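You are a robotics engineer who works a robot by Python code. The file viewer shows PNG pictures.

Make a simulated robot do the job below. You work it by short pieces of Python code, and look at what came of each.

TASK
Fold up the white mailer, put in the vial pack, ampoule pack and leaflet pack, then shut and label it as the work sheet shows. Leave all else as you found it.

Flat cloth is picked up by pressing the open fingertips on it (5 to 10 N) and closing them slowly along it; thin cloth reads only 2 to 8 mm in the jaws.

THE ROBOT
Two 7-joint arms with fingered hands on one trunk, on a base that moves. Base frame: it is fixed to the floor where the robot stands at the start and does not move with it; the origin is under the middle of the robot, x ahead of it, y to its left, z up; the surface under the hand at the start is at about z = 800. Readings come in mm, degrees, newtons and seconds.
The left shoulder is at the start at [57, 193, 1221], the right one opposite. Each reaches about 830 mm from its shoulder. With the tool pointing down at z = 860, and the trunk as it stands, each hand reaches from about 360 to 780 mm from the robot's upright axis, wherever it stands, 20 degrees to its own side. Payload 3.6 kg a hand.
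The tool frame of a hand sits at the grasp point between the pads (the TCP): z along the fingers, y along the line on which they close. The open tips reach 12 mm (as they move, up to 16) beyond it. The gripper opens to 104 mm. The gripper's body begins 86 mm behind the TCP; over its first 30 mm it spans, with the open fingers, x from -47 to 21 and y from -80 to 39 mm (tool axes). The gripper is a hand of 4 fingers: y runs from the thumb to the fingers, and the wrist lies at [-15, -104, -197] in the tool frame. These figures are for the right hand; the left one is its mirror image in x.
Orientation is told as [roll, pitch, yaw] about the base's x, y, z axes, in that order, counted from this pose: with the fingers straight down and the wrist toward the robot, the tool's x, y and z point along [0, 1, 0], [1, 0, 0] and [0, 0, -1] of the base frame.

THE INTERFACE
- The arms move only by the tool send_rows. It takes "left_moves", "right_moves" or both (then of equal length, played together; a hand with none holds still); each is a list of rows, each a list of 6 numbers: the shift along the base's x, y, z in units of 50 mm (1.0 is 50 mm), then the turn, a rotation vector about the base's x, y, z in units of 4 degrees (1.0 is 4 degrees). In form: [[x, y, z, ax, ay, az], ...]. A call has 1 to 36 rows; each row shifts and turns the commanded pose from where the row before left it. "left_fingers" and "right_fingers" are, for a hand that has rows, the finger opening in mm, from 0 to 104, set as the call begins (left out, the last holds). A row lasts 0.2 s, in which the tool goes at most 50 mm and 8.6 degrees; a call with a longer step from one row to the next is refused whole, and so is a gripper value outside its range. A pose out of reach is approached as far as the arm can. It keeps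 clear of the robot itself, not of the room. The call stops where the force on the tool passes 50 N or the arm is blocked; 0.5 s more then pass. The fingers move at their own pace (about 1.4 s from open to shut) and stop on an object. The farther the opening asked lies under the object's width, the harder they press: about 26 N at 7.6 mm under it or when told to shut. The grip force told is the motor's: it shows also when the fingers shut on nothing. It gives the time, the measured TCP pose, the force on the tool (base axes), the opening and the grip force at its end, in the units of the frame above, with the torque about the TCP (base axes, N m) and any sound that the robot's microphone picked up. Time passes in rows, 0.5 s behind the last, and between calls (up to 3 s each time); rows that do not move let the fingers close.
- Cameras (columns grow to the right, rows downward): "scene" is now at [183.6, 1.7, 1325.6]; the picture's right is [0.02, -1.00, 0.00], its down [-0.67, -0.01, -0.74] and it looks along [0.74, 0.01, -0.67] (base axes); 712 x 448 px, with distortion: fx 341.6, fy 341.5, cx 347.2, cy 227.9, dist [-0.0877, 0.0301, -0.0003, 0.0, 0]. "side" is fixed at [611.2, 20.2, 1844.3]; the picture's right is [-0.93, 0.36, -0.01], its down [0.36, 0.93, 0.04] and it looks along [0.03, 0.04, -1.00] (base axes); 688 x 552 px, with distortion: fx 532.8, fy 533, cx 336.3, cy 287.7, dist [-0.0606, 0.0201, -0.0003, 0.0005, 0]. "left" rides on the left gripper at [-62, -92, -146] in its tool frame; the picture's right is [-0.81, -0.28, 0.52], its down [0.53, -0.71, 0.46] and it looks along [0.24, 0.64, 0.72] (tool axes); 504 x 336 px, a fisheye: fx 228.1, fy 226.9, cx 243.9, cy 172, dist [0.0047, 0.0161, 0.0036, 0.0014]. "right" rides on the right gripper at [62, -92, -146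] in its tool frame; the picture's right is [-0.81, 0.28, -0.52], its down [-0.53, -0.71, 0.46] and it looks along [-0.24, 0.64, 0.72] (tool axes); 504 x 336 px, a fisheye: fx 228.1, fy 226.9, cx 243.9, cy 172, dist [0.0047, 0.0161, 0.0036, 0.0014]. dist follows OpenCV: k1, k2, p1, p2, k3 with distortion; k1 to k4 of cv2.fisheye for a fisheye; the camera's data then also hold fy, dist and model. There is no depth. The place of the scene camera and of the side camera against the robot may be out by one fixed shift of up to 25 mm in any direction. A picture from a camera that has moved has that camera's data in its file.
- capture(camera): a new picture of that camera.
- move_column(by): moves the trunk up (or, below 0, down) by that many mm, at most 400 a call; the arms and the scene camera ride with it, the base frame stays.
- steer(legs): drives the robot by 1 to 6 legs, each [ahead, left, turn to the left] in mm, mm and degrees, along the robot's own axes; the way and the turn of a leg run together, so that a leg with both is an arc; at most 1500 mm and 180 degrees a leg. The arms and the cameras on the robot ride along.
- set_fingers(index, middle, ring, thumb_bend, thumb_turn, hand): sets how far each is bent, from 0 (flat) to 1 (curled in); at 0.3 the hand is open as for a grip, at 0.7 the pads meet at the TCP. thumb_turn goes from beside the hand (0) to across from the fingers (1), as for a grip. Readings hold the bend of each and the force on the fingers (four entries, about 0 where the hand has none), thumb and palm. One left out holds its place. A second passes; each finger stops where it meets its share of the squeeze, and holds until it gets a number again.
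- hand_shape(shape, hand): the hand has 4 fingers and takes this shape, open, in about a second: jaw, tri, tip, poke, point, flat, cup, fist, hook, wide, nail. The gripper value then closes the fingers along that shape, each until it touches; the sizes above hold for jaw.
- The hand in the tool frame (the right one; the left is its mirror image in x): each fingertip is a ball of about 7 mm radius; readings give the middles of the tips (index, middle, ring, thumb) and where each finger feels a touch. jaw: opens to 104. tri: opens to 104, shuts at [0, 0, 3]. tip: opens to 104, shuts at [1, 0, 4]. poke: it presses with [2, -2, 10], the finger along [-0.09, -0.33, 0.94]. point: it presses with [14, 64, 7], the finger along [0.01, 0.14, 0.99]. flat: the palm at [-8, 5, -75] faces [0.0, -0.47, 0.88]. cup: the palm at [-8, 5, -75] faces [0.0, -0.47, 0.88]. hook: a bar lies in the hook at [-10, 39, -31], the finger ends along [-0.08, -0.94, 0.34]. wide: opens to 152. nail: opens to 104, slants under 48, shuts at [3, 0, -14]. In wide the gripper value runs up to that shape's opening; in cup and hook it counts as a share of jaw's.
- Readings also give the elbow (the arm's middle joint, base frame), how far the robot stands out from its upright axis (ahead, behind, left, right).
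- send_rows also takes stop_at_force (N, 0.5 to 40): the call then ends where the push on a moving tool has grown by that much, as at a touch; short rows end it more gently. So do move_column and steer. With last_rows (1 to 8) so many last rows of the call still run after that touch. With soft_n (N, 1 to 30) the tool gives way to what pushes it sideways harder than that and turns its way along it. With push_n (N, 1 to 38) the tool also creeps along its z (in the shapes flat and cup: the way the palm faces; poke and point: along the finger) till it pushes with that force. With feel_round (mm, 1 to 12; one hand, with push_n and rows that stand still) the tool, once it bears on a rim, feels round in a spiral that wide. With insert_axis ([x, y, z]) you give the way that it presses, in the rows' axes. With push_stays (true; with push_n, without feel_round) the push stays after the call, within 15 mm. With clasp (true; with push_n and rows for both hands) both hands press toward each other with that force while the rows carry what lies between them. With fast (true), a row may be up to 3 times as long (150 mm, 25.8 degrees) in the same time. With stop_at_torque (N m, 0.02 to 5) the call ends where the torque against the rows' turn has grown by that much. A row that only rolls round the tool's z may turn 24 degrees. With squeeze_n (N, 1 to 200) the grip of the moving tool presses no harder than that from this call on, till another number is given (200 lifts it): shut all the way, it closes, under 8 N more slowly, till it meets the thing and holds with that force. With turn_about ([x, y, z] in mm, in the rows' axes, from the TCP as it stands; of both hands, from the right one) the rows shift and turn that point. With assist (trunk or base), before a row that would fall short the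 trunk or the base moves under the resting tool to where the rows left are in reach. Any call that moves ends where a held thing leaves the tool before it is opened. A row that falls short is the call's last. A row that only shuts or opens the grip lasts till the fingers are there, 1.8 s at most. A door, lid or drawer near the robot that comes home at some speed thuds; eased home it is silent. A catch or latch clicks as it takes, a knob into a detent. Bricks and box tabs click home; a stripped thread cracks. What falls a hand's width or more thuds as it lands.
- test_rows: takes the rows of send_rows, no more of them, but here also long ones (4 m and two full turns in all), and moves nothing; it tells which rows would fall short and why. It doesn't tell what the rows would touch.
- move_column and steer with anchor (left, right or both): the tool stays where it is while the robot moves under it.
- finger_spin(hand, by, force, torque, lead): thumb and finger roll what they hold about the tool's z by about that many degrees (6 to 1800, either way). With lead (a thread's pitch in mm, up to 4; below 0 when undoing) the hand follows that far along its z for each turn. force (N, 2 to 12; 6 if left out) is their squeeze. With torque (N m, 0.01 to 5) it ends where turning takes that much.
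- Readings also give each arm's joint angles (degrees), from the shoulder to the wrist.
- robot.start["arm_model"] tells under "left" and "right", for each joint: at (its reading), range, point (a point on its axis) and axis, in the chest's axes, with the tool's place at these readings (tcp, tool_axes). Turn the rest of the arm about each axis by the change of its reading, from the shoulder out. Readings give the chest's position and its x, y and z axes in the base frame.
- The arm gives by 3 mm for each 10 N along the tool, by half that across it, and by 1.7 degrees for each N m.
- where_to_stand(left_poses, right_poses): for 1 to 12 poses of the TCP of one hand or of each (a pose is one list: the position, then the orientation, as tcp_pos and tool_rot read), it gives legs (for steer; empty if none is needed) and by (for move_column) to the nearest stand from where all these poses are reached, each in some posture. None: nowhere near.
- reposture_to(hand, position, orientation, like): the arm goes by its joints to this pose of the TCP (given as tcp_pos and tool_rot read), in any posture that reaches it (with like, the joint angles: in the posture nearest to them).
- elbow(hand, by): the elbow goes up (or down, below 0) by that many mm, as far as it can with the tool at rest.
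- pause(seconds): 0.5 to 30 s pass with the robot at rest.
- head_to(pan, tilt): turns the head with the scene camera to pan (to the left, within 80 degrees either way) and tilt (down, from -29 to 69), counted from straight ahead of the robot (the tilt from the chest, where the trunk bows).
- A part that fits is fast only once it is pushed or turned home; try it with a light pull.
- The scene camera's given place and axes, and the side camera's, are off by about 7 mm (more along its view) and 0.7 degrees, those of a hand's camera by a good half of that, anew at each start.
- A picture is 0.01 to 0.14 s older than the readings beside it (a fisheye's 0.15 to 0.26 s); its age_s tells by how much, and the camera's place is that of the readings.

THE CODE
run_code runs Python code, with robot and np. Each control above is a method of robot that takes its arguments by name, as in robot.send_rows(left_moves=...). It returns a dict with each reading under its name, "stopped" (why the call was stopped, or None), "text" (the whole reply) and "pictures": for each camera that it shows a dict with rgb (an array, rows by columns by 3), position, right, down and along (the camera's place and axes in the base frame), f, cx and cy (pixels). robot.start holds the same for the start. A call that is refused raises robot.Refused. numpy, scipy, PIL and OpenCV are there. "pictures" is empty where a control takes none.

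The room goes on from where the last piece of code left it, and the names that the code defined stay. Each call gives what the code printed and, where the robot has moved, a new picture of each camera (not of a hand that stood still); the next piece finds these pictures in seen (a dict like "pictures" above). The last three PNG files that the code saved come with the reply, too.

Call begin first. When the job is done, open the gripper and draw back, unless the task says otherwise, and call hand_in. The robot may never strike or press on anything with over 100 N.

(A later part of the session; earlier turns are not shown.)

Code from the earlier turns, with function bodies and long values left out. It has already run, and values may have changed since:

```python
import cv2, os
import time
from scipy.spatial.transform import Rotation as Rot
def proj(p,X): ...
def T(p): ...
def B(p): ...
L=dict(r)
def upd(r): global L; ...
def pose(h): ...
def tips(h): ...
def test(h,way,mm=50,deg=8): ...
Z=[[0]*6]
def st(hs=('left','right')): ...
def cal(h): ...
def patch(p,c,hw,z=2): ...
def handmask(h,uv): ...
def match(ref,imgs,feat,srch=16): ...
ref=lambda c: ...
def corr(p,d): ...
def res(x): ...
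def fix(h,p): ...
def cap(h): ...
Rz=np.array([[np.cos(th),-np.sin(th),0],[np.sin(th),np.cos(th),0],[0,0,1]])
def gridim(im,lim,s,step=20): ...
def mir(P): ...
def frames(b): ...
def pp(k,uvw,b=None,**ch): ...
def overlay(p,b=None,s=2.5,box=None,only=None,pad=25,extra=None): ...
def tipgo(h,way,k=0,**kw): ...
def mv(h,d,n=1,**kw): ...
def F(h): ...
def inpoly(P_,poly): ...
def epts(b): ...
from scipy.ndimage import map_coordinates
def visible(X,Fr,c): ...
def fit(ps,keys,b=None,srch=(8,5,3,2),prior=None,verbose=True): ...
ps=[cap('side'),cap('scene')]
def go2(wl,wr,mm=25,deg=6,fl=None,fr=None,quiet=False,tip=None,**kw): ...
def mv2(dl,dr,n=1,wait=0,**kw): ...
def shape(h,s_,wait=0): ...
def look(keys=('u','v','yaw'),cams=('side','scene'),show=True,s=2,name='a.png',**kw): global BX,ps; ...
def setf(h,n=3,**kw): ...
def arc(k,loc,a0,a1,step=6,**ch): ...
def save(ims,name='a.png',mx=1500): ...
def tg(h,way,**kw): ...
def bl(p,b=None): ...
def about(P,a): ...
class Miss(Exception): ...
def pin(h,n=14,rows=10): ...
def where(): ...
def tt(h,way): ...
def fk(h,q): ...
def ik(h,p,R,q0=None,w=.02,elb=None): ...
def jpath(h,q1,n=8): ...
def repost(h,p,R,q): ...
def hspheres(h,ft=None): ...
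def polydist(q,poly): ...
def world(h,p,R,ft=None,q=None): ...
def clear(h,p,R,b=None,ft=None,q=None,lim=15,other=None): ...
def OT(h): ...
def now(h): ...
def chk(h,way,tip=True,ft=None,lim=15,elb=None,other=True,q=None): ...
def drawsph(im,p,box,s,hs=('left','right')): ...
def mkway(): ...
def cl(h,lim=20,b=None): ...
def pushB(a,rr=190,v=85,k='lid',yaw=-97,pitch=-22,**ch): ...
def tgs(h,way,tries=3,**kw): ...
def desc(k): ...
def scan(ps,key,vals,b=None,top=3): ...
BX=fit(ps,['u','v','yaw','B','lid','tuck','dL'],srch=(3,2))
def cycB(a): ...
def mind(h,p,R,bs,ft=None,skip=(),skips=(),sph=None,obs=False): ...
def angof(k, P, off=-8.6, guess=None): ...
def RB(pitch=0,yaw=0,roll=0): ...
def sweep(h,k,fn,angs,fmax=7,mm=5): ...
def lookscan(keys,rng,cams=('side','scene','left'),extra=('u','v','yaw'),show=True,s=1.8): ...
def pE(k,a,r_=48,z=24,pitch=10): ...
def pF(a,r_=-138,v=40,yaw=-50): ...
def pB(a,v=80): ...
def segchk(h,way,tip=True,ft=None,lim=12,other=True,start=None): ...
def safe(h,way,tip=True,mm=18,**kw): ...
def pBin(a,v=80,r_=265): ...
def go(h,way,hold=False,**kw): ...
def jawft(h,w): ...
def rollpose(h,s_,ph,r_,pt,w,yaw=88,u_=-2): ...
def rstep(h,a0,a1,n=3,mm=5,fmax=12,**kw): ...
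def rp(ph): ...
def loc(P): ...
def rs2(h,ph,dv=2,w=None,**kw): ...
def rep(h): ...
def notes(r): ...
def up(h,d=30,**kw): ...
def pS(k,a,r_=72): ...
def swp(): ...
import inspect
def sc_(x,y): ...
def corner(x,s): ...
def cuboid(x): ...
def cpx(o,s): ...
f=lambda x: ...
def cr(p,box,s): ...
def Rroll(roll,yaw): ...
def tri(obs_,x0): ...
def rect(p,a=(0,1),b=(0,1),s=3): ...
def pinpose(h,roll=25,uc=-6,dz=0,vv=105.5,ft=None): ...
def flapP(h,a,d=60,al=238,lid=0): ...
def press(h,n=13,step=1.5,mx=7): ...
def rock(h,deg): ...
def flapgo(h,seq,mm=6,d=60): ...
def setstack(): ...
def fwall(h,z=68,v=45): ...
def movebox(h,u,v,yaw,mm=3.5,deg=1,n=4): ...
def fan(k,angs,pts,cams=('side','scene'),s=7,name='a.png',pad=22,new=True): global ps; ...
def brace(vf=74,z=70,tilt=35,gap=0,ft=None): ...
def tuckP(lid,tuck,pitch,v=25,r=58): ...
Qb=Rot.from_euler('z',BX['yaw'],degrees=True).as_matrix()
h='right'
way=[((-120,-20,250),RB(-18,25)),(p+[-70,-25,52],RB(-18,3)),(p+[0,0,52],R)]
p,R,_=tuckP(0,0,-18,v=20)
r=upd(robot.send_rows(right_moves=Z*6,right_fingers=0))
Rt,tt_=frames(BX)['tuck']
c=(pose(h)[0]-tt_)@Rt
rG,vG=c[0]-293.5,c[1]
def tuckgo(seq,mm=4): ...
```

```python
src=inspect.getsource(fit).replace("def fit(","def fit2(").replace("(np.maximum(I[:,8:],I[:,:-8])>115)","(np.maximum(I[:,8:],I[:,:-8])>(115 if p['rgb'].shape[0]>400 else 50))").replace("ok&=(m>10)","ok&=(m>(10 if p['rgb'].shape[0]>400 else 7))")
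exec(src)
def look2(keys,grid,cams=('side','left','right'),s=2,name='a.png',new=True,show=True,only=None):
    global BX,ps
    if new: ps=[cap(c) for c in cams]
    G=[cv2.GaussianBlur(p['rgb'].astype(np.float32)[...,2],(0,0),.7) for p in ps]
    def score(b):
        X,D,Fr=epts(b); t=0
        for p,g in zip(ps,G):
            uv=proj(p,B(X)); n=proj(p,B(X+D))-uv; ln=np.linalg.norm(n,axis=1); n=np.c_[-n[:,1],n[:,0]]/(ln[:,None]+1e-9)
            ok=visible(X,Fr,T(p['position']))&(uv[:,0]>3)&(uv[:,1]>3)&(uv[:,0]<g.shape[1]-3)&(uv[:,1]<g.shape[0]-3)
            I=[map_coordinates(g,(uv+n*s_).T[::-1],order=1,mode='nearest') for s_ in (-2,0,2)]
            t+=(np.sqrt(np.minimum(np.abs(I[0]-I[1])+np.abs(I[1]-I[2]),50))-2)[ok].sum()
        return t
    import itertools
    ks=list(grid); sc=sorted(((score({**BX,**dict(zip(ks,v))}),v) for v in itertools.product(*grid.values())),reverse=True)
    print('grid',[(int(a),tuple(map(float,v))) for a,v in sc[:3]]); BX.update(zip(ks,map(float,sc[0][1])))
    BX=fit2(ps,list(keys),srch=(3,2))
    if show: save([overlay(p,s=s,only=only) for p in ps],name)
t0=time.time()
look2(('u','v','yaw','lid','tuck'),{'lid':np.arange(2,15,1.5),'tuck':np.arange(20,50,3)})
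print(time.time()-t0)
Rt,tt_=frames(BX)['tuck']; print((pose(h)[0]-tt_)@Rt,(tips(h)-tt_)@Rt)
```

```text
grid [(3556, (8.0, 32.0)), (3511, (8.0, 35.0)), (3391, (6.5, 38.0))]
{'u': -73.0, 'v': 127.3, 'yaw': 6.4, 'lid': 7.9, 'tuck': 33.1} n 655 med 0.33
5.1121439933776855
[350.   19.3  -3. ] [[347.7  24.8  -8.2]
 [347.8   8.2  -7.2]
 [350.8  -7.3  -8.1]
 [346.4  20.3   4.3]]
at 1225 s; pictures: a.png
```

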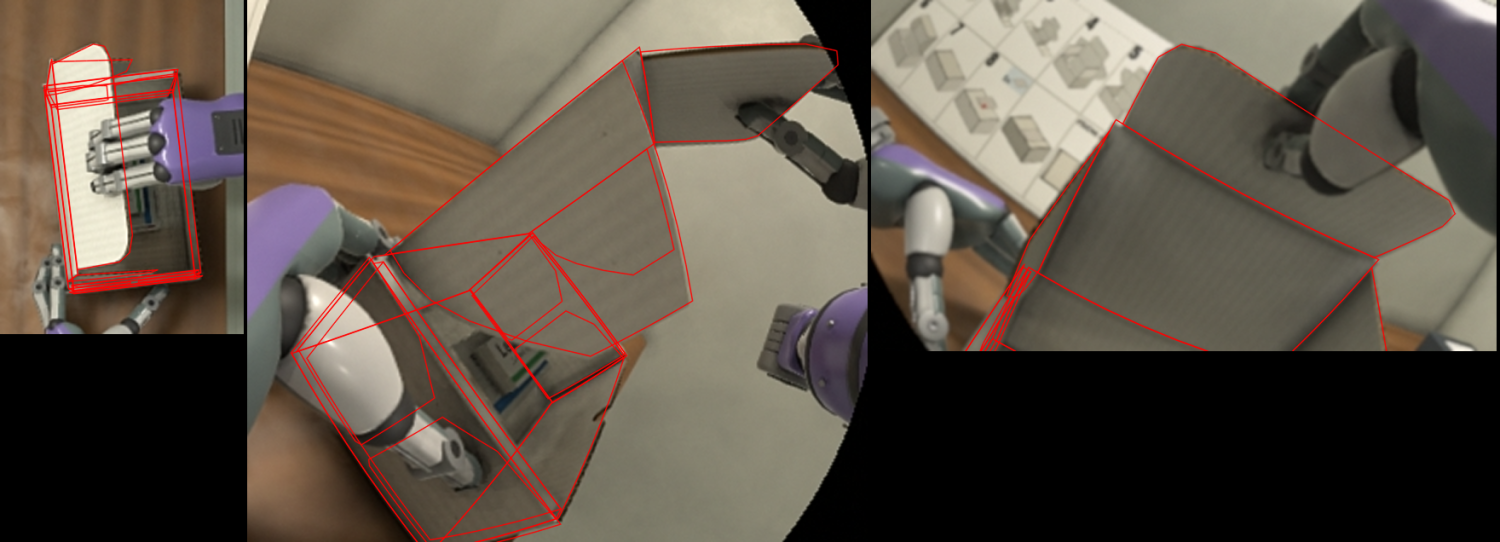

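```python
rG,vG=56.5,19.3
def tuckP(lid,tuck,pitch,v=25,r=58): return pp('tuck',(293.5+r,v,-2.5),lid=lid,tuck=tuck),RB(pitch,0),{'lid':lid,'tuck':tuck}
tuckgo([(8,40,-58),(8,48,-64)])
tuckgo([(7,60,-71),(5,75,-77)])
look2(('u','v','yaw','lid','tuck'),{'lid':np.arange(2,13,2),'tuck':np.arange(62,84,4)})
Rt,tt_=frames(BX)['tuck']; print((pose(h)[0]-tt_)@Rt); st(h)
```

```text
(8, 48, -64) [  6.2  19.4 254.8] F [-2.   0.7  5.9] [-0.1, -0.02, 0.01] [17.1, 5.7, 4.7, 0.1, 23.3, 0.0] brace [ 1.4 -0.1 -0.6] [1.2, 0.0, 0.0, 0.0, 0.0, 0.0]
(5, 75, -77) [  5.6  20.4 232.8] F [-2.1  1.2  3.7] [-0.1, 0.01, 0.05] [17.4, 5.5, 4.2, 0.1, 23.0, 0.1] brace [ 1.5 -0.8  0.5] [1.1, 0.0, 0.0, 0.1, 0.1, 0.0]
grid [(3699, (4.0, 78.0)), (3613, (4.0, 82.0)), (3473, (4.0, 66.0))]
{'u': -72.7, 'v': 126.2, 'yaw': 7.1, 'lid': 3.6, 'tuck': 78.5} n 660 med 0.45
[352.   21.5  -1. ]
right p [-69.7 148.2 234.8] rpy [  0.4 -77.4   6.3] F [-2.2  1.   3.7] w 0.1 ff [17.4, 5.5, 4.2, 0.1, 23.0, 0.1] j [68, 26, -90, 114, -71, -83, 95] elb [-310. -179.  204.] out [442.0, 356.0]
at 1229 s; pictures: scene, right, left, side, a.png
```

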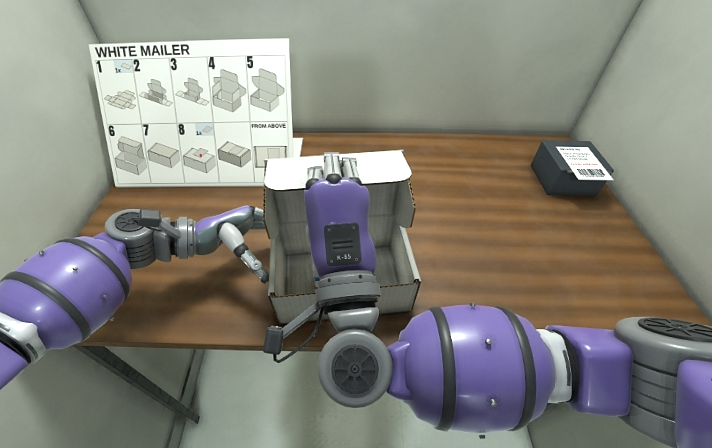

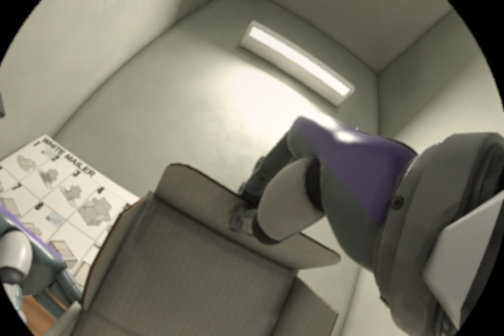

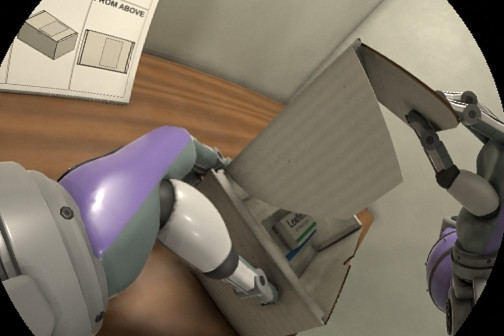

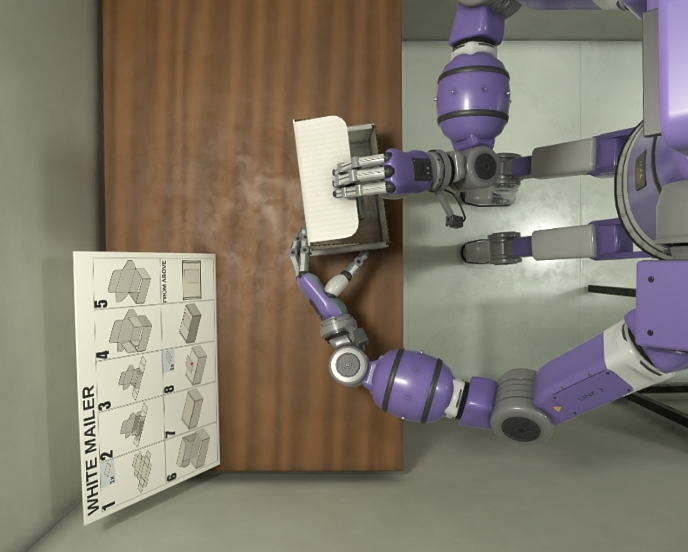

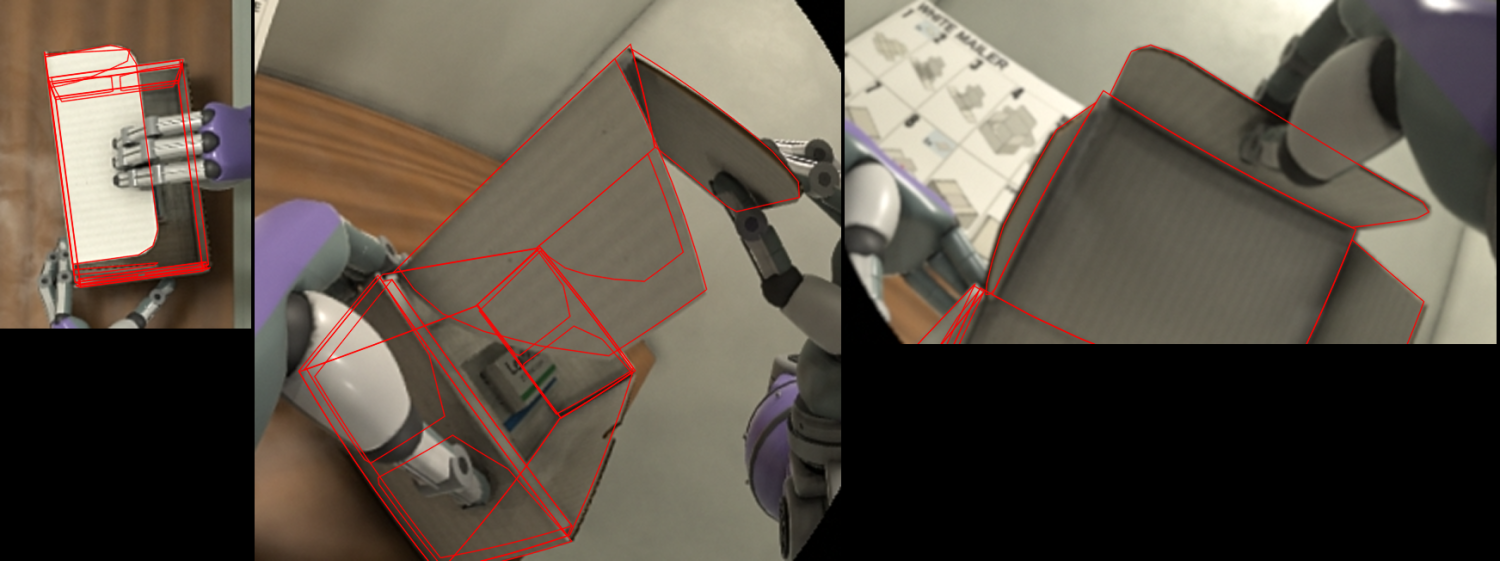

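```python
rG,vG=58.5,21
def tuckP(lid,tuck,pitch,v=25,r=58): return pp('tuck',(293.5+r,v,-.5),lid=lid,tuck=tuck),RB(pitch,0),{'lid':lid,'tuck':tuck}
tuckgo([(3,88,-82),(1,99,-87)])
look2(('lid','tuck'),{'lid':np.arange(-3,7,2),'tuck':np.arange(90,110,4)},name='b.png')
Rt,tt_=frames(BX)['tuck']; print((pose(h)[0]-tt_)@Rt); st(h)
tuckgo([(2,85,-78),(2,73,-70),(2,62,-63)])
r=upd(robot.send_rows(right_moves=Z*5,right_fingers=36)); notes(r)
look2(('u','v','yaw','lid','tuck'),{'lid':np.arange(-3,7,2),'tuck':np.arange(52,75,4)})
```

```text
(1, 99, -87) [ 12.1  22.  215.7] F [-2.3  2.6  5. ] [-0.13, -0.12, -0.01] [19.5, 5.6, 4.3, 0.1, 23.5, 0.0] brace [-0.   0.2  0.5] [0.2, 0.0, 0.1, 0.1, 0.0, 0.0]
grid [(3143, (1.0, 102.0)), (3088, (1.0, 98.0)), (3007, (1.0, 106.0))]
{'lid': 0.9, 'tuck': 100.3} n 575 med 0.53
[351.7  22.   -3.1]
right p [-63.4 149.5 217.7] rpy [ -2.2 -86.8   9.4] F [-2.6  2.3  5. ] w 0.1 ff [19.5, 5.6, 4.3, 0.1, 23.5, 0.0] j [66, 24, -92, 102, -83, -85, 106] elb [-313. -171.  198.] out [442.0, 347.0]
(2, 62, -63) [ 18.1  17.8 247.8] F [ 0.3  0.2 -0.4] [-0.05, 0.05, 0.01] [15.8, 4.1, 3.6, 0.1, 23.2, 0.0] brace [1.2 0.4 0.8] [0.2, 0.1, 0.0, 0.0, 0.0, 0.0]
grid [(3178, (1.0, 68.0)), (3153, (1.0, 64.0)), (2946, (-1.0, 72.0))]
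{'u': -73.2, 'v': 124.0, 'yaw': 7.2, 'lid': 0.2, 'tuck': 67.8} n 604 med 0.39
at 1235 s; pictures: scene, right, side, b.png, a.png
```

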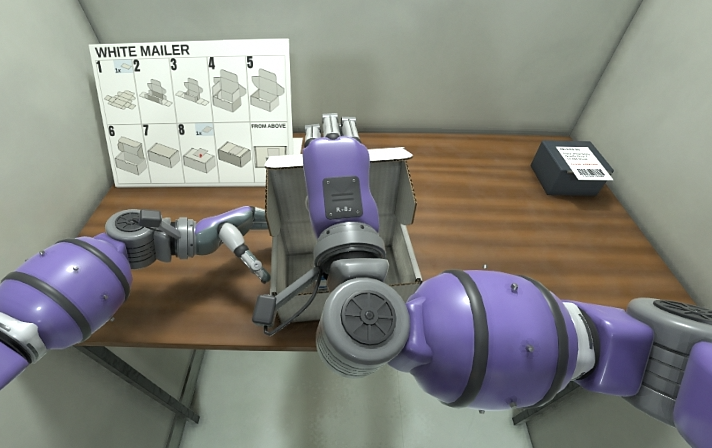

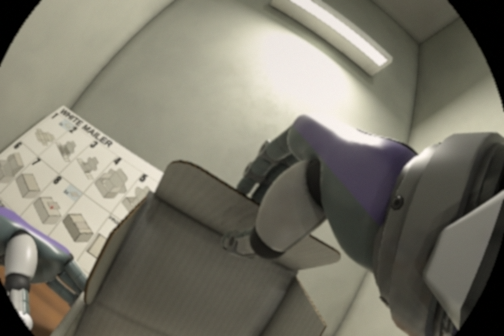

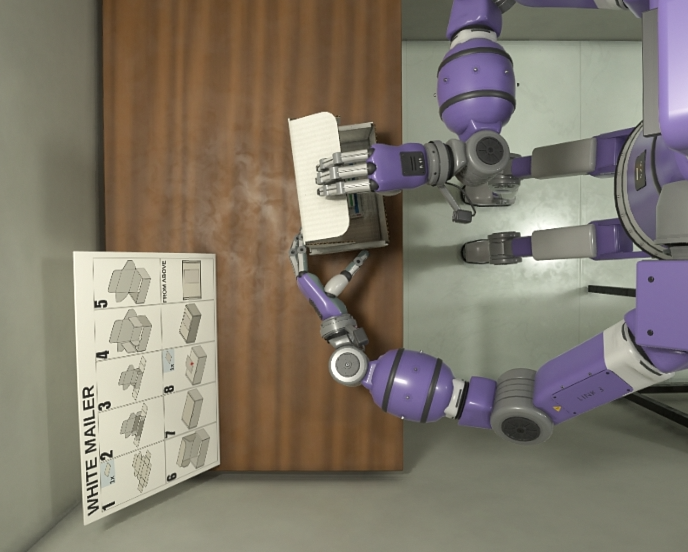

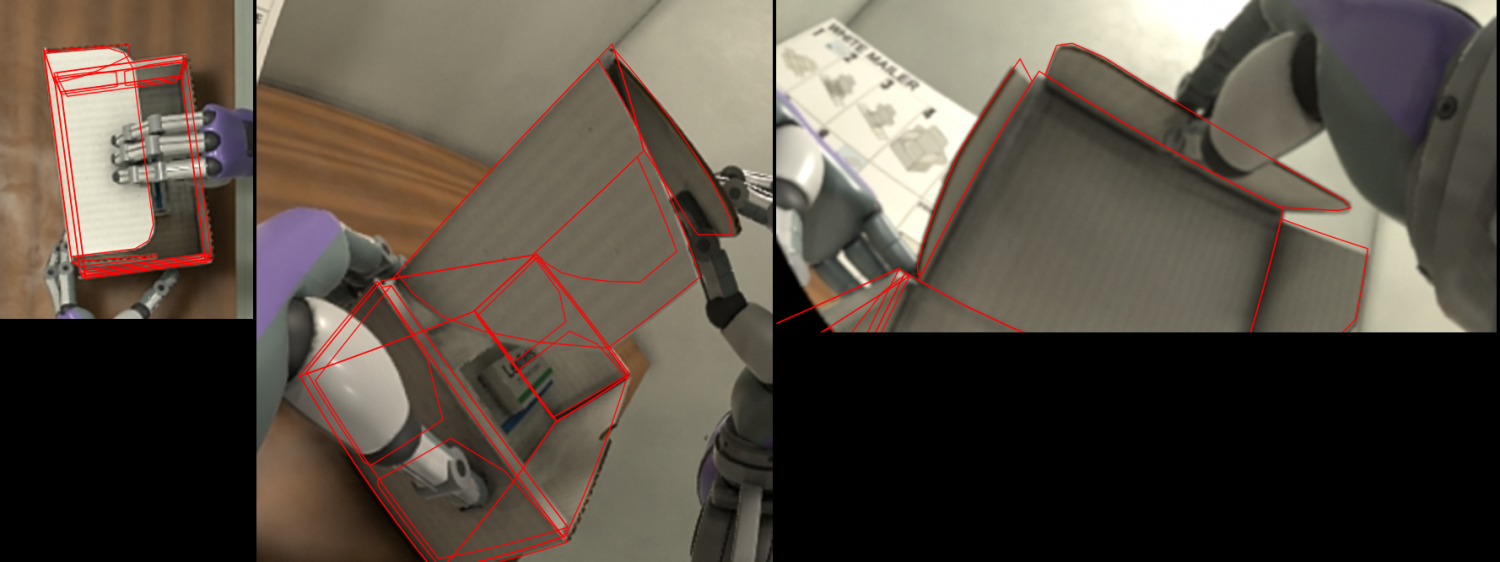

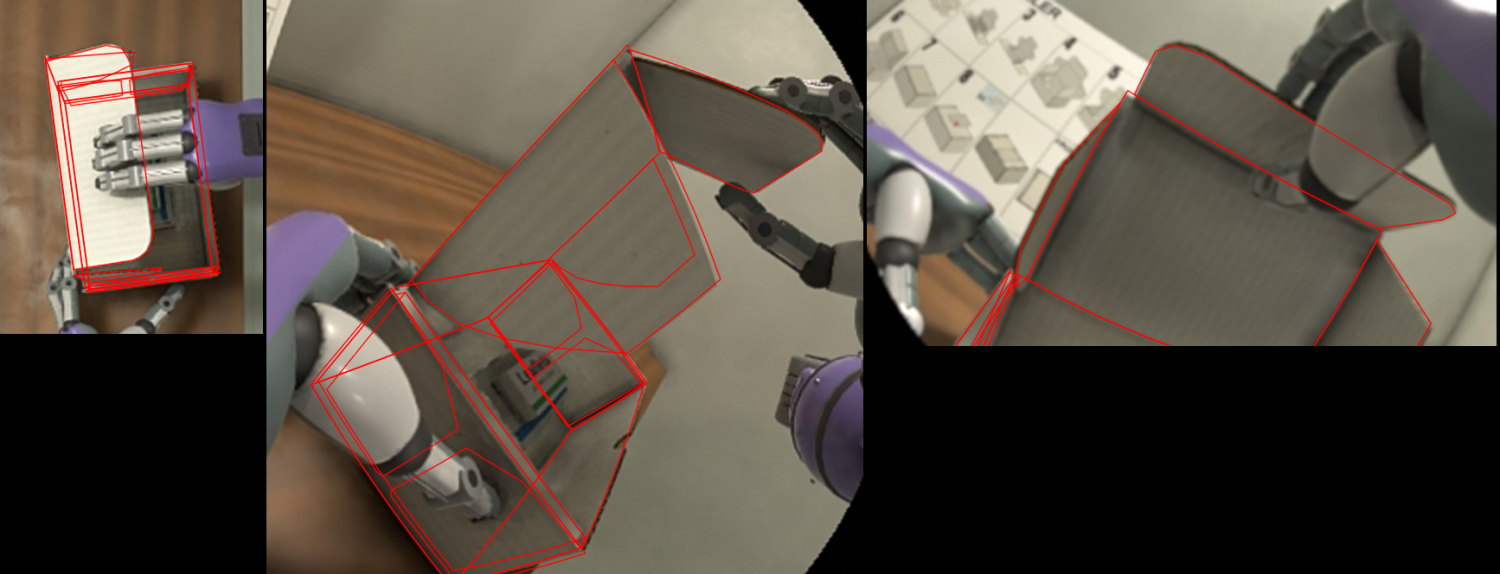

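```python
h='right'
p,R=pose(h)
safe(h,[(p-R[:,2]*55,R)],tip=False,mm=8)
r=upd(robot.send_rows(right_moves=Z*5,right_fingers=60)); upd(robot.pause(seconds=.5))
ftR=np.array(L['right_fingertips']); print(ftR)
look2(('u','v','yaw','lid','tuck'),{'tuck':np.arange(60,73,3)},cams=('side','left','right','scene'),show=False)
def clP(l,t,pitch,r=45,v=20,off=-8.6):
    R=RB(pitch,0); return pp('tuck',(293.5+r,v,off),lid=l,tuck=t)-R@ftR[3],R,{'lid':l,'tuck':t}
oth=now('left'); q=np.array(L['right_joint angles'],float)
for l,t,pi in ((0,67,-14),(10,69,-14),(20,71,-14),(30,74,-15),(40,80,-16),(46,90,-17),(50,100,-18),(52,108,-18),(56,108,-21),(60,108,-24),(65,107,-28)):
    p,R,b=clP(l,t,pi); q,e=ik(h,p,R,q); bb={**BX,**b}; Rl,tl=frames(bb)['lid']
    print(l,t,q.round(),round(e,1),'fing',((p+R@ftR[0]-tl)@Rl).round(),'tip',loc(pp('tuck',(373.3,0,-1.3),bb)).round()[[0,2]],clear(h,p,R,bb,ftR,q,14,oth))
print(loc(pp('F',(-157,0,1.3))))
```

```text
right p [-107.2  140.5  273.9] rpy [  0.  -63.    6.7] F [-0.3 -0.   0.3] w 35.4 ff [0.0, 0.0, 0.0, 0.0, 0.0, 0.0] j [69, 26, -84, 134, -50, -90, 74] elb [-301. -182.  213.] out [442.0, 367.0]
[[  5.8  37.    4.2]
 [-10.9  37.    3.7]
 [-28.1  37.8   0.2]
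 [ -0.7 -37.8   3.4]]
grid [(5067, (66.0,)), (5014, (69.0,)), (4802, (63.0,))]
{'u': -73.1, 'v': 123.6, 'yaw': 7.2, 'lid': 0.2, 'tuck': 66.1} n 792 med 0.38
0 67 [ 83.  11. -51. 106.  17. -98.  50.] 0.0 fing [337.  26. -35.] tip [ -1. 257.] tuck:thT=-0
10 69 [  80.   13.  -52.  113.   16. -101.   52.] 0.0 fing [323.  26. -36.] tip [-30. 239.] tuck:thT=-0
20 71 [  77.   14.  -54.  118.   14. -103.   54.] 0.0 fing [308.  26. -35.] tip [-54. 216.] tuck:thT=-0
30 74 [  73.   16.  -57.  123.   10. -104.   57.] 0.0 fing [295.  26. -31.] tip [-74. 189.] tuck:thT=-0
40 80 [  69.   18.  -60.  126.    6. -102.   59.] 0.0 fing [279.  26. -25.] tip [-86. 154.] tuck:thT=-0
46 90 [ 67.  20. -62. 127.   2. -99.  60.] 0.0 fing [266.  27. -20.] tip [-83. 127.] tuck:thT=-0 lid:idxT=12
50 100 [ 65.  21. -64. 126.  -1. -97.  62.] 0.0 fing [254.  27. -18.] tip [-74. 108.] tuck:thT=-0 lid:idxT=9
52 108 [ 65.  21. -65. 125.  -2. -95.  62.] 0.0 fing [246.  26. -16.] tip [-64.  98.] tuck:thT=-0 lid:idxT=8
56 108 [ 63.  22. -67. 126.  -7. -93.  64.] 0.0 fing [245.  27. -16.] tip [-65.  89.] tuck:thT=-0 lid:idxT=7
60 108 [ 61.  23. -69. 126. -12. -90.  66.] 0.0 fing [244.  26. -15.] tip [-65.  79.] tuck:thT=-0 lid:idxT=6
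65 107 [ 59.  25. -72. 126. -19. -88.  68.] 0.0 fing [243.  27. -14.] tip [-65.  68.] tuck:thT=-0 lid:idxT=6 F:thT=8
[-67.9   0.   87. ]
at 1239 s; pictures: scene, right, side
```

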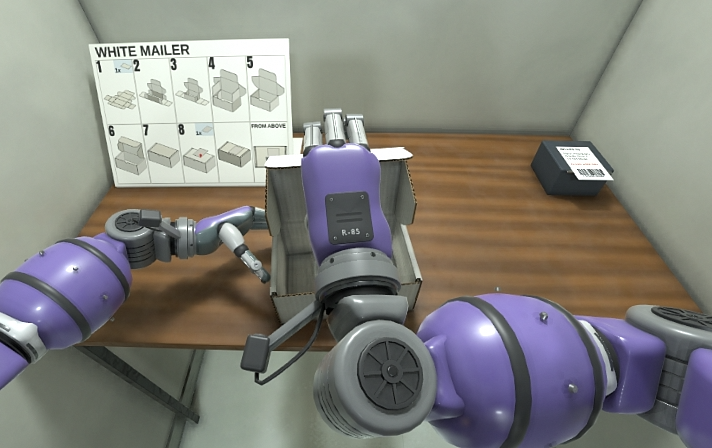

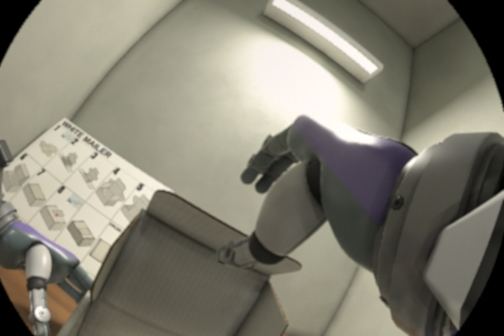

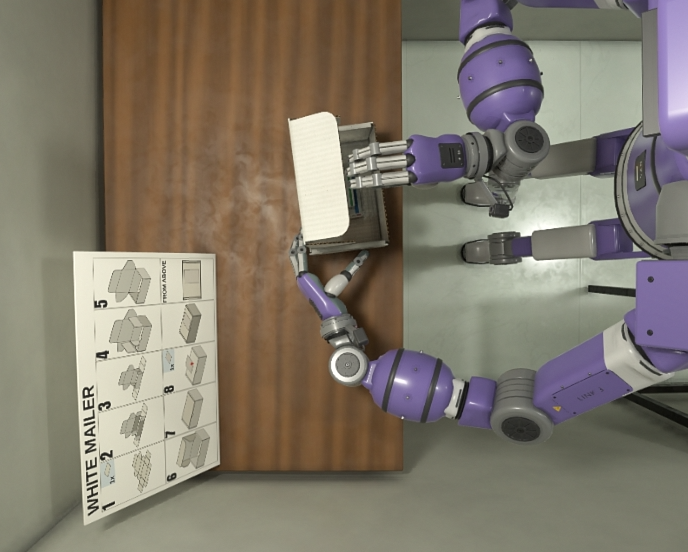

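```python
p0,R0_,_=clP(0,66,-14)
way=[(bl((-45,20,315)),RB(-45,0)),(bl((0,20,305)),RB(-22,0)),(p0+[0,0,20],R0_)]
chk(h,way,tip=False)
safe(h,way,tip=False,mm=12,deg=4)
def clgo(seq,mm=4,fmax=9,**kw):
    go(h,[clP(*s_,**kw)[:2] for s_ in seq],mm=mm,deg=2.5,quiet=True)
    print(seq[-1],'thumb',loc(tips(h)[3]).round(1),'F',(Qb.T@F(h)).round(1),L['right_finger forces'],'brace',(Qb.T@F('left')).round(1),L['left_finger forces'])
    if np.linalg.norm(F(h))>fmax: raise Miss('force')
clgo([(0,66,-14),(0,69,-14),(8,70,-14),(16,71,-14)])
clgo([(23,72,-14),(30,75,-14)])
look2(('u','v','yaw','lid','tuck'),{'lid':np.arange(22,36,2),'tuck':np.arange(66,90,4)},cams=('side','left','right','scene'),s=2)
Rt,tt_=frames(BX)['tuck']; print((tips(h)[3]-tt_)@Rt)
```

```text
[-120.  138.  317.]  IKERR 1 
[-76. 143. 307.]   
[ -6. 153. 284.]   
right p [ -4.3 154.3 284.6] rpy [ -0.4 -13.6   7.3] F [-0.5  1.2  0.6] w 58.5 ff [0.0, 0.1, 0.1, 0.1, 0.0, 0.0] j [88, 12, -53, 105, 22, -99, 52] elb [-225. -112.  299.] out [441.0, 299.0]
(16, 71, -14) thumb [-11.1  19.4 229.9] F [ 1.2 -0.2  0.5] [0.0, 0.0, 0.0, 0.0, 1.3, 0.0] brace [-0.7 -0.2 -0.1] [0.2, 0.0, 0.0, 0.0, 0.0, 0.0]
(30, 75, -14) thumb [-40.9  20.6 204.4] F [-0.2  0.9  1.2] [0.0, 0.0, 0.0, 0.0, 1.6, 0.0] brace [-0.1 -0.4  0.3] [0.2, 0.0, 0.0, 0.1, 0.1, 0.0]
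grid [(4348, (22.0, 86.0)), (4193, (22.0, 82.0)), (4149, (22.0, 78.0))]
{'u': -72.6, 'v': 123.7, 'yaw': 7.1, 'lid': 21.0, 'tuck': 87.5} n 718 med 0.41
[358.4  20.6 -10. ]
at 1250 s; pictures: scene, right, side, a.png
```

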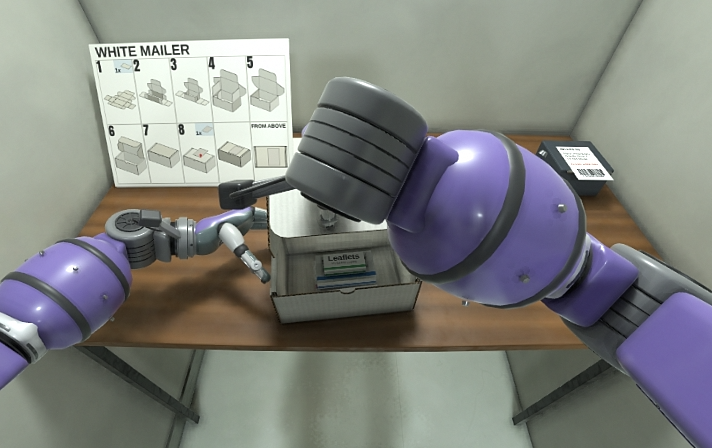

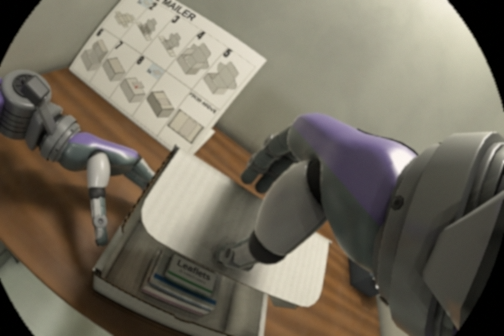

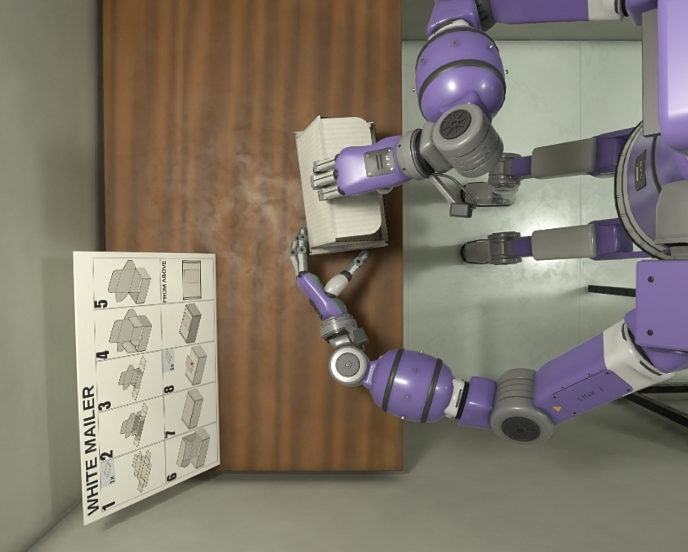

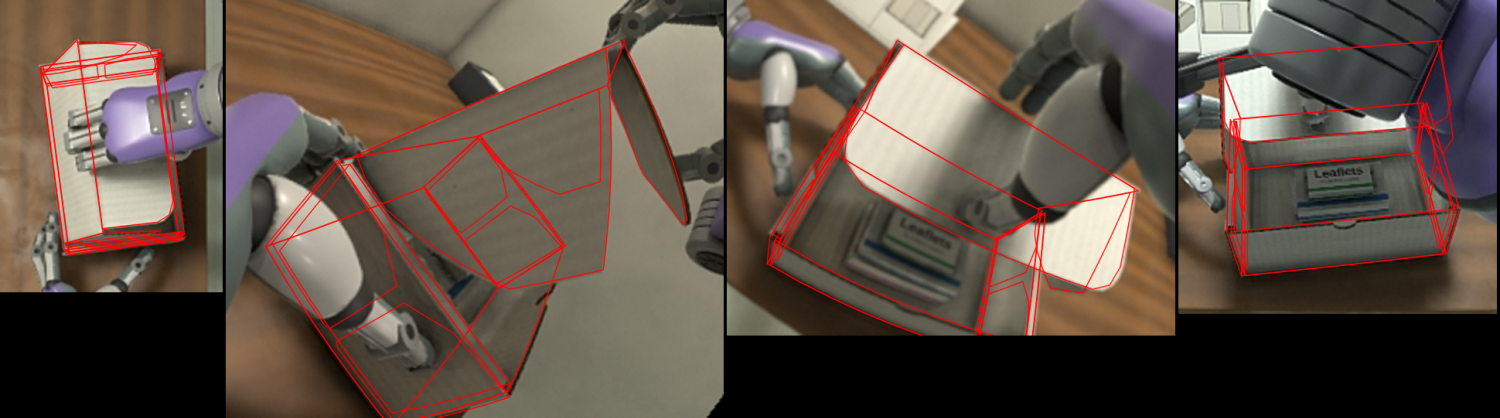

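```python
pSd,pL,pR,pSc=ps
save([cr(pL,(190,110,420,300),5)],'a.png')
save([cr(pSd,(285,105,400,265),6),cr(pR,(90,130,340,336),3.5)],'b.png',mx=1800)
r=upd(robot.pause(seconds=1.5)); print((Qb.T@Rz.T@np.array(L['right_mean force'])).round(2),L['right_touch'],L['right_fingertips'],L['right_finger forces'],(Qb.T@Rz.T@np.array(L['left_mean force'])).round(2))
```

```text
[0.1 0.2 1.3] [None, None, None, [3.5, -42.2, 11.3]] [[5.8, 37.0, 4.2], [-10.9, 37.0, 3.7], [-28.1, 37.8, 0.2], [-0.7, -37.8, 3.4]] [0.0, 0.0, 0.0, 0.1, 1.0, 0.0] [ 0.2 -0.1 -0.2]
at 1252 s; pictures: scene, side, a.png, b.png
```

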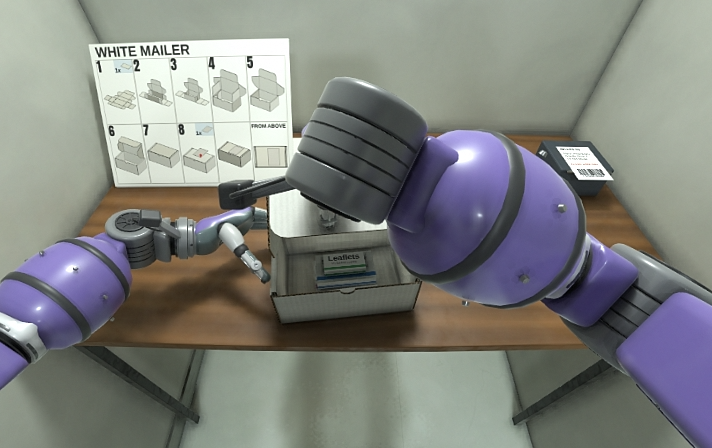

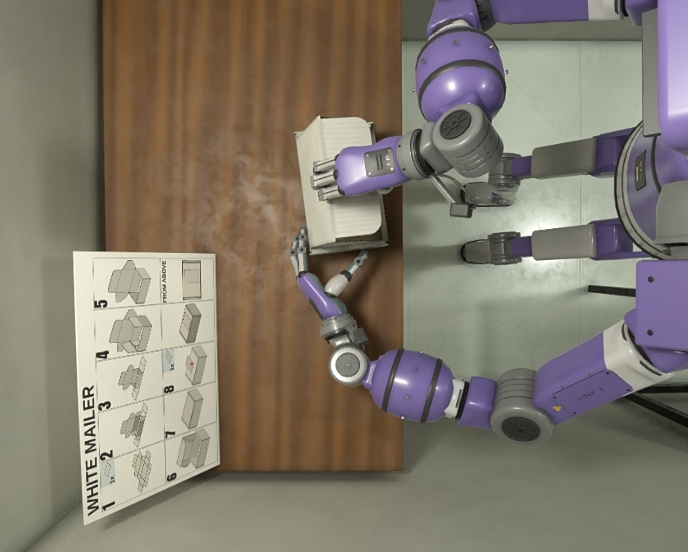

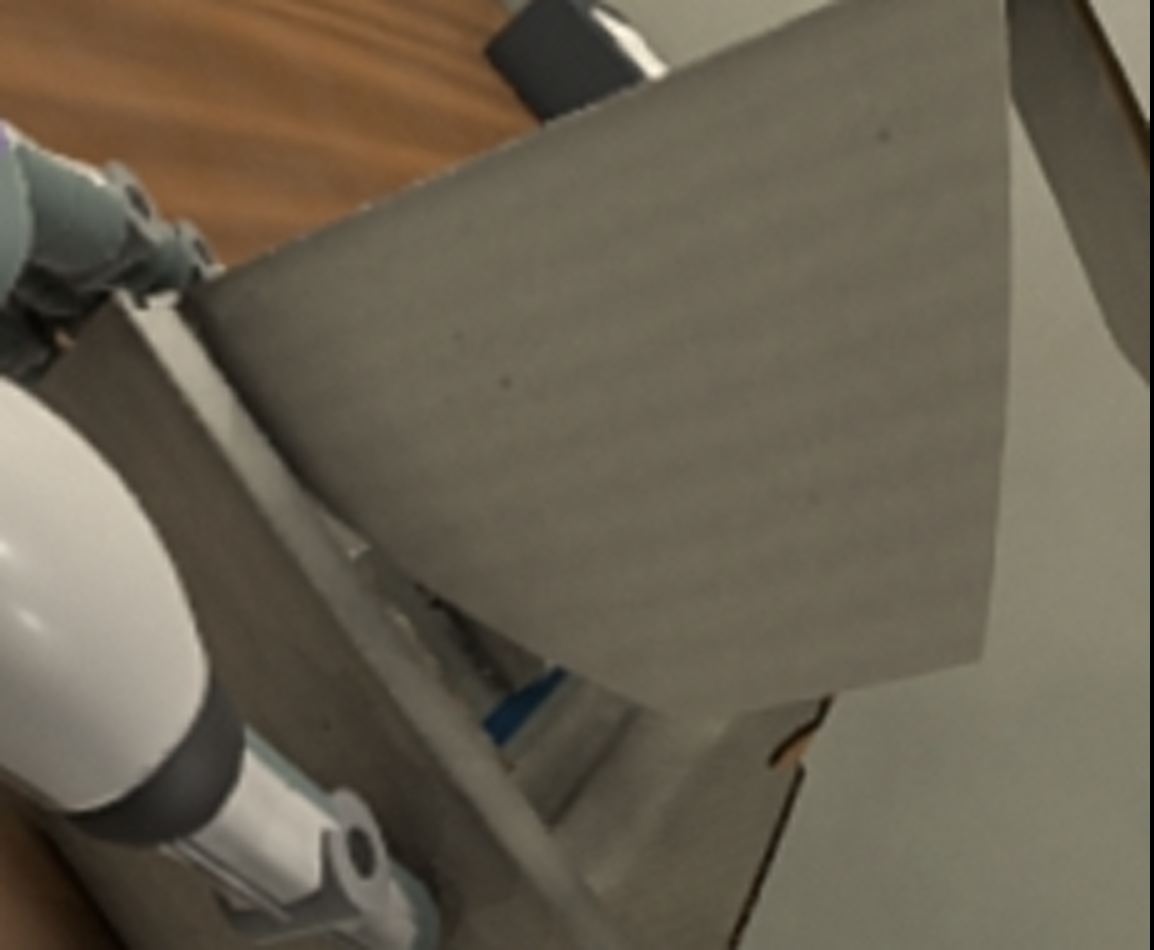

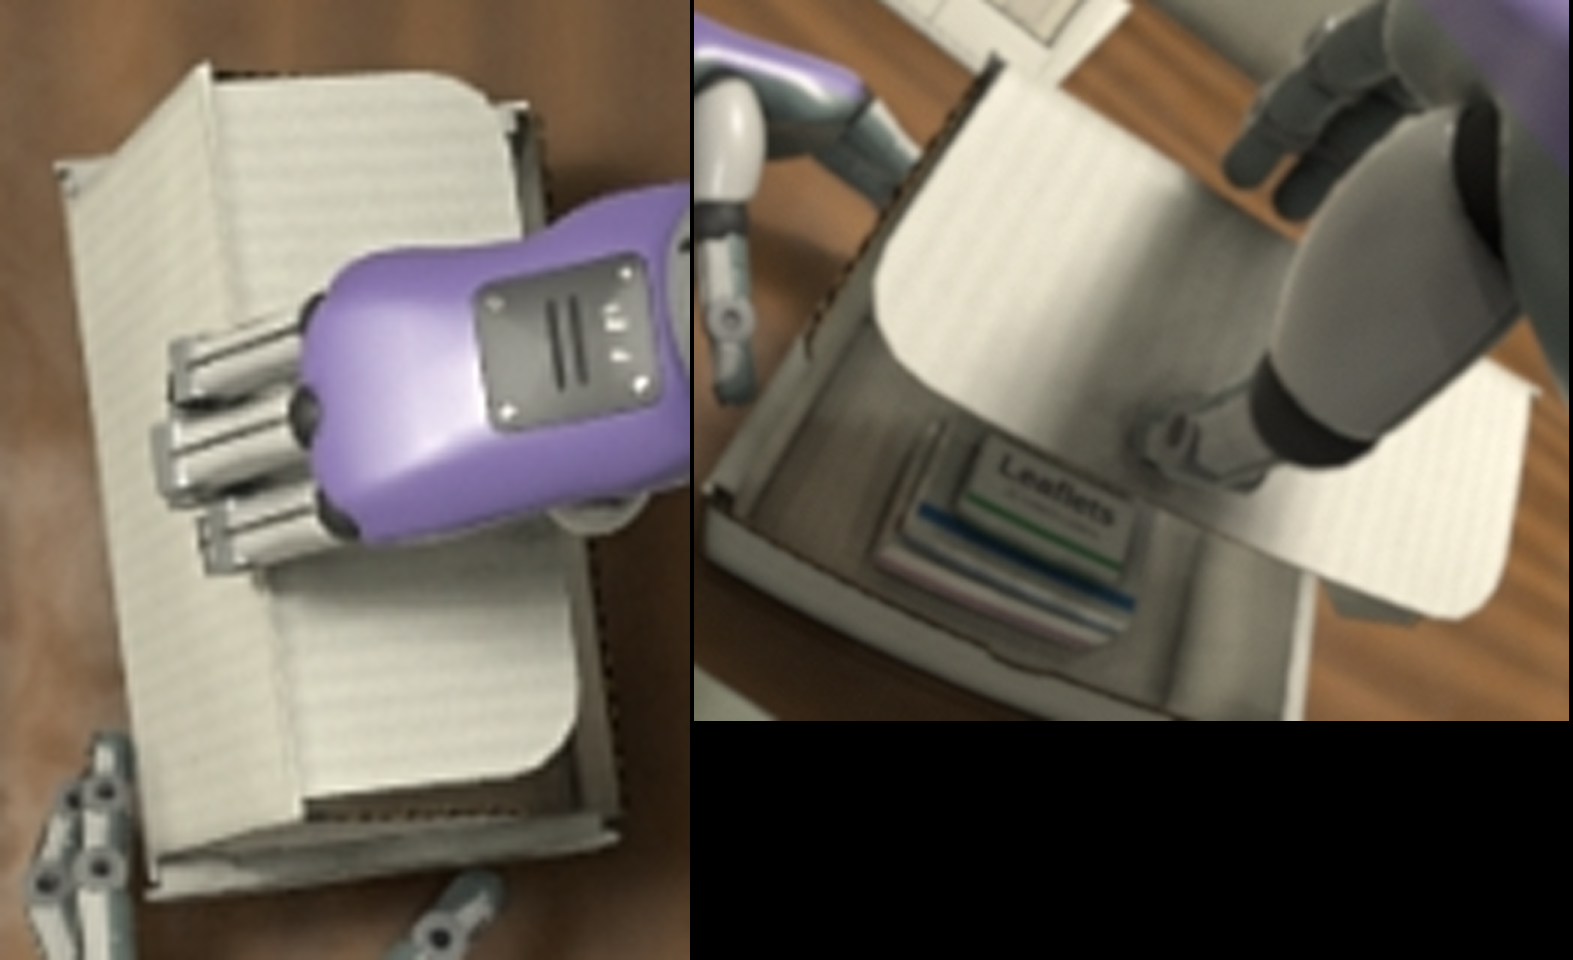

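```python
go(h,[(pose(h)[0]+Qb@[12,0,22],None),(pose(h)[0]+Qb@[35,0,48],None)],mm=6,quiet=True)
look2(('u','v','yaw','lid','tuck'),{'lid':np.arange(0,16,3),'tuck':np.arange(62,78,4)},cams=('side','left','right'),show=False)
l0,t0_=BX['lid'],BX['tuck']
p,R,_=clP(l0,t0_,-14,r=17,off=-22); go(h,[(p,R)],mm=8,quiet=True)
clgo([(l0,t0_,-14),(l0+2,t0_+3,-14),(14,73,-14),(22,75,-14)],r=17,off=-9.5)
clgo([(30,77,-14),(38,79,-14)],r=17,off=-9.5)
look2(('u','v','yaw','lid','tuck'),{'lid':np.arange(28,42,2),'tuck':np.arange(72,100,4)},cams=('side','left','right'),s=2)
Rt,tt_=frames(BX)['tuck']; print((tips(h)[3]-tt_)@Rt)
```

```text
grid [(3716, (9.0, 66.0)), (3621, (9.0, 62.0)), (3600, (9.0, 70.0))]
{'u': -72.5, 'v': 122.9, 'yaw': 6.9, 'lid': 8.7, 'tuck': 66.0} n 702 med 0.47
(22, 75, -14) thumb [  2.5  19.5 222.5] F [-0.4  1.2  2.9] [0.1, 0.1, 0.0, 0.0, 2.4, 0.1] brace [0.1 0.1 0.5] [0.2, 0.0, 0.0, 0.0, 0.0, 0.1]
(38, 79, -14) thumb [-31.8  20.  196.6] F [-1.  -0.   3.7] [0.0, 0.1, 0.0, 0.0, 2.4, 0.0] brace [ 0.3 -0.5  0.9] [0.1, 0.1, 0.0, 0.0, 0.0, 0.0]
grid [(3699, (40.0, 72.0)), (3667, (38.0, 72.0)), (3608, (40.0, 76.0))]
{'u': -73.2, 'v': 123.9, 'yaw': 7.1, 'lid': 38.4, 'tuck': 72.7} n 655 med 0.34
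[310.3  19.   -8.2]
at 1262 s; pictures: scene, right, side, a.png
```

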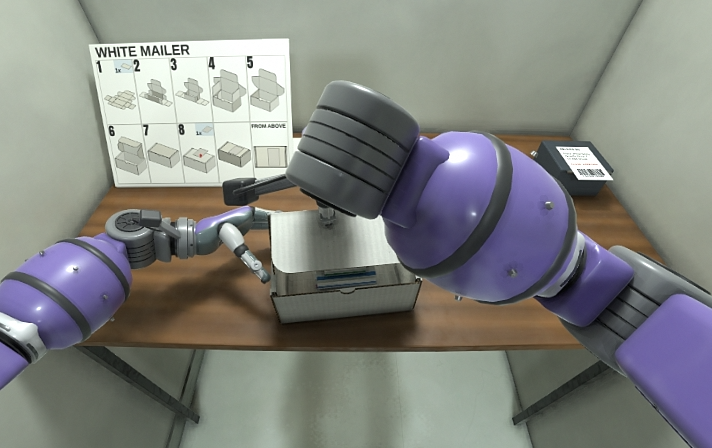

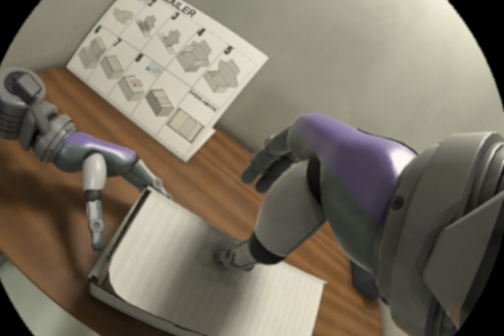

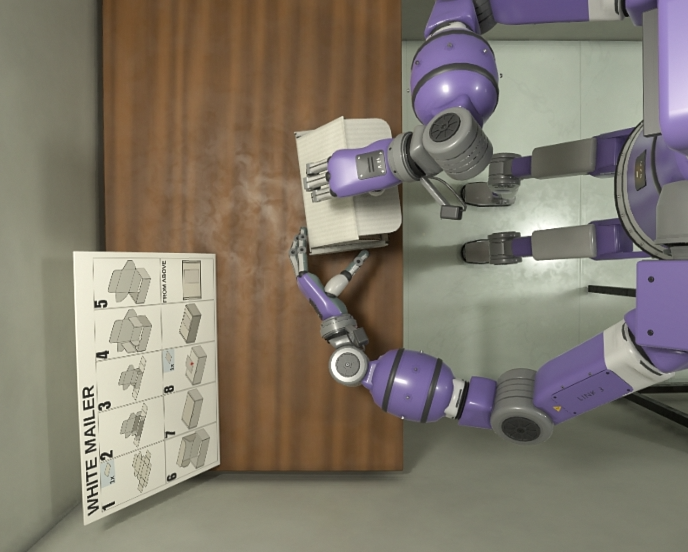

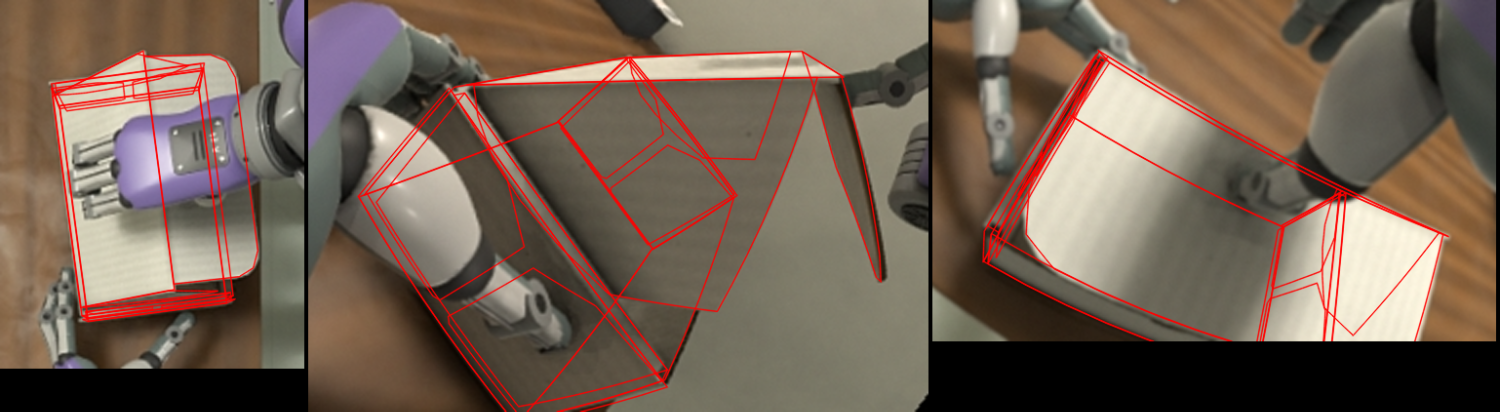

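```python
clgo([(45,74,-14),(52,76,-14)],r=17,off=-8.2)
clgo([(59,77,-16),(66,78,-18)],r=17,off=-8.2)
look2(('u','v','yaw','lid','tuck'),{'lid':np.arange(54,70,2),'tuck':np.arange(72,100,4)},cams=('side','left','right'),s=2)
Rt,tt_=frames(BX)['tuck']; print((tips(h)[3]-tt_)@Rt)
Rt,tt_=frames(BX)['lid']; print((tips(h)[:3]-tt_)@Rt)
```

```text
(52, 76, -14) thumb [-53.8  21.1 168.1] F [-0.1 -0.   1.4] [0.0, 0.0, 0.1, 0.1, 1.9, 0.1] brace [-0.1  0.6  0.2] [0.1, 0.0, 0.0, 0.1, 0.0, 0.1]
(66, 78, -18) thumb [-70.5  20.6 137.2] F [-0.9  0.9  2.1] [0.0, 0.1, 0.0, 0.0, 2.2, 0.1] brace [ 0.7 -0.1  0.8] [0.1, 0.0, 0.0, 0.1, 0.0, 0.0]
grid [(4201, (66.0, 72.0)), (3960, (66.0, 76.0)), (3928, (66.0, 92.0))]
{'u': -73.3, 'v': 123.8, 'yaw': 7.0, 'lid': 65.7, 'tuck': 71.5} n 816 med 0.38
[311.4  20.6  -8. ]
[[249.9  26.2 -36.3]
 [250.2   9.5 -36.6]
 [252.   -7.7 -39.7]]
at 1267 s; pictures: scene, right, side, a.png
```

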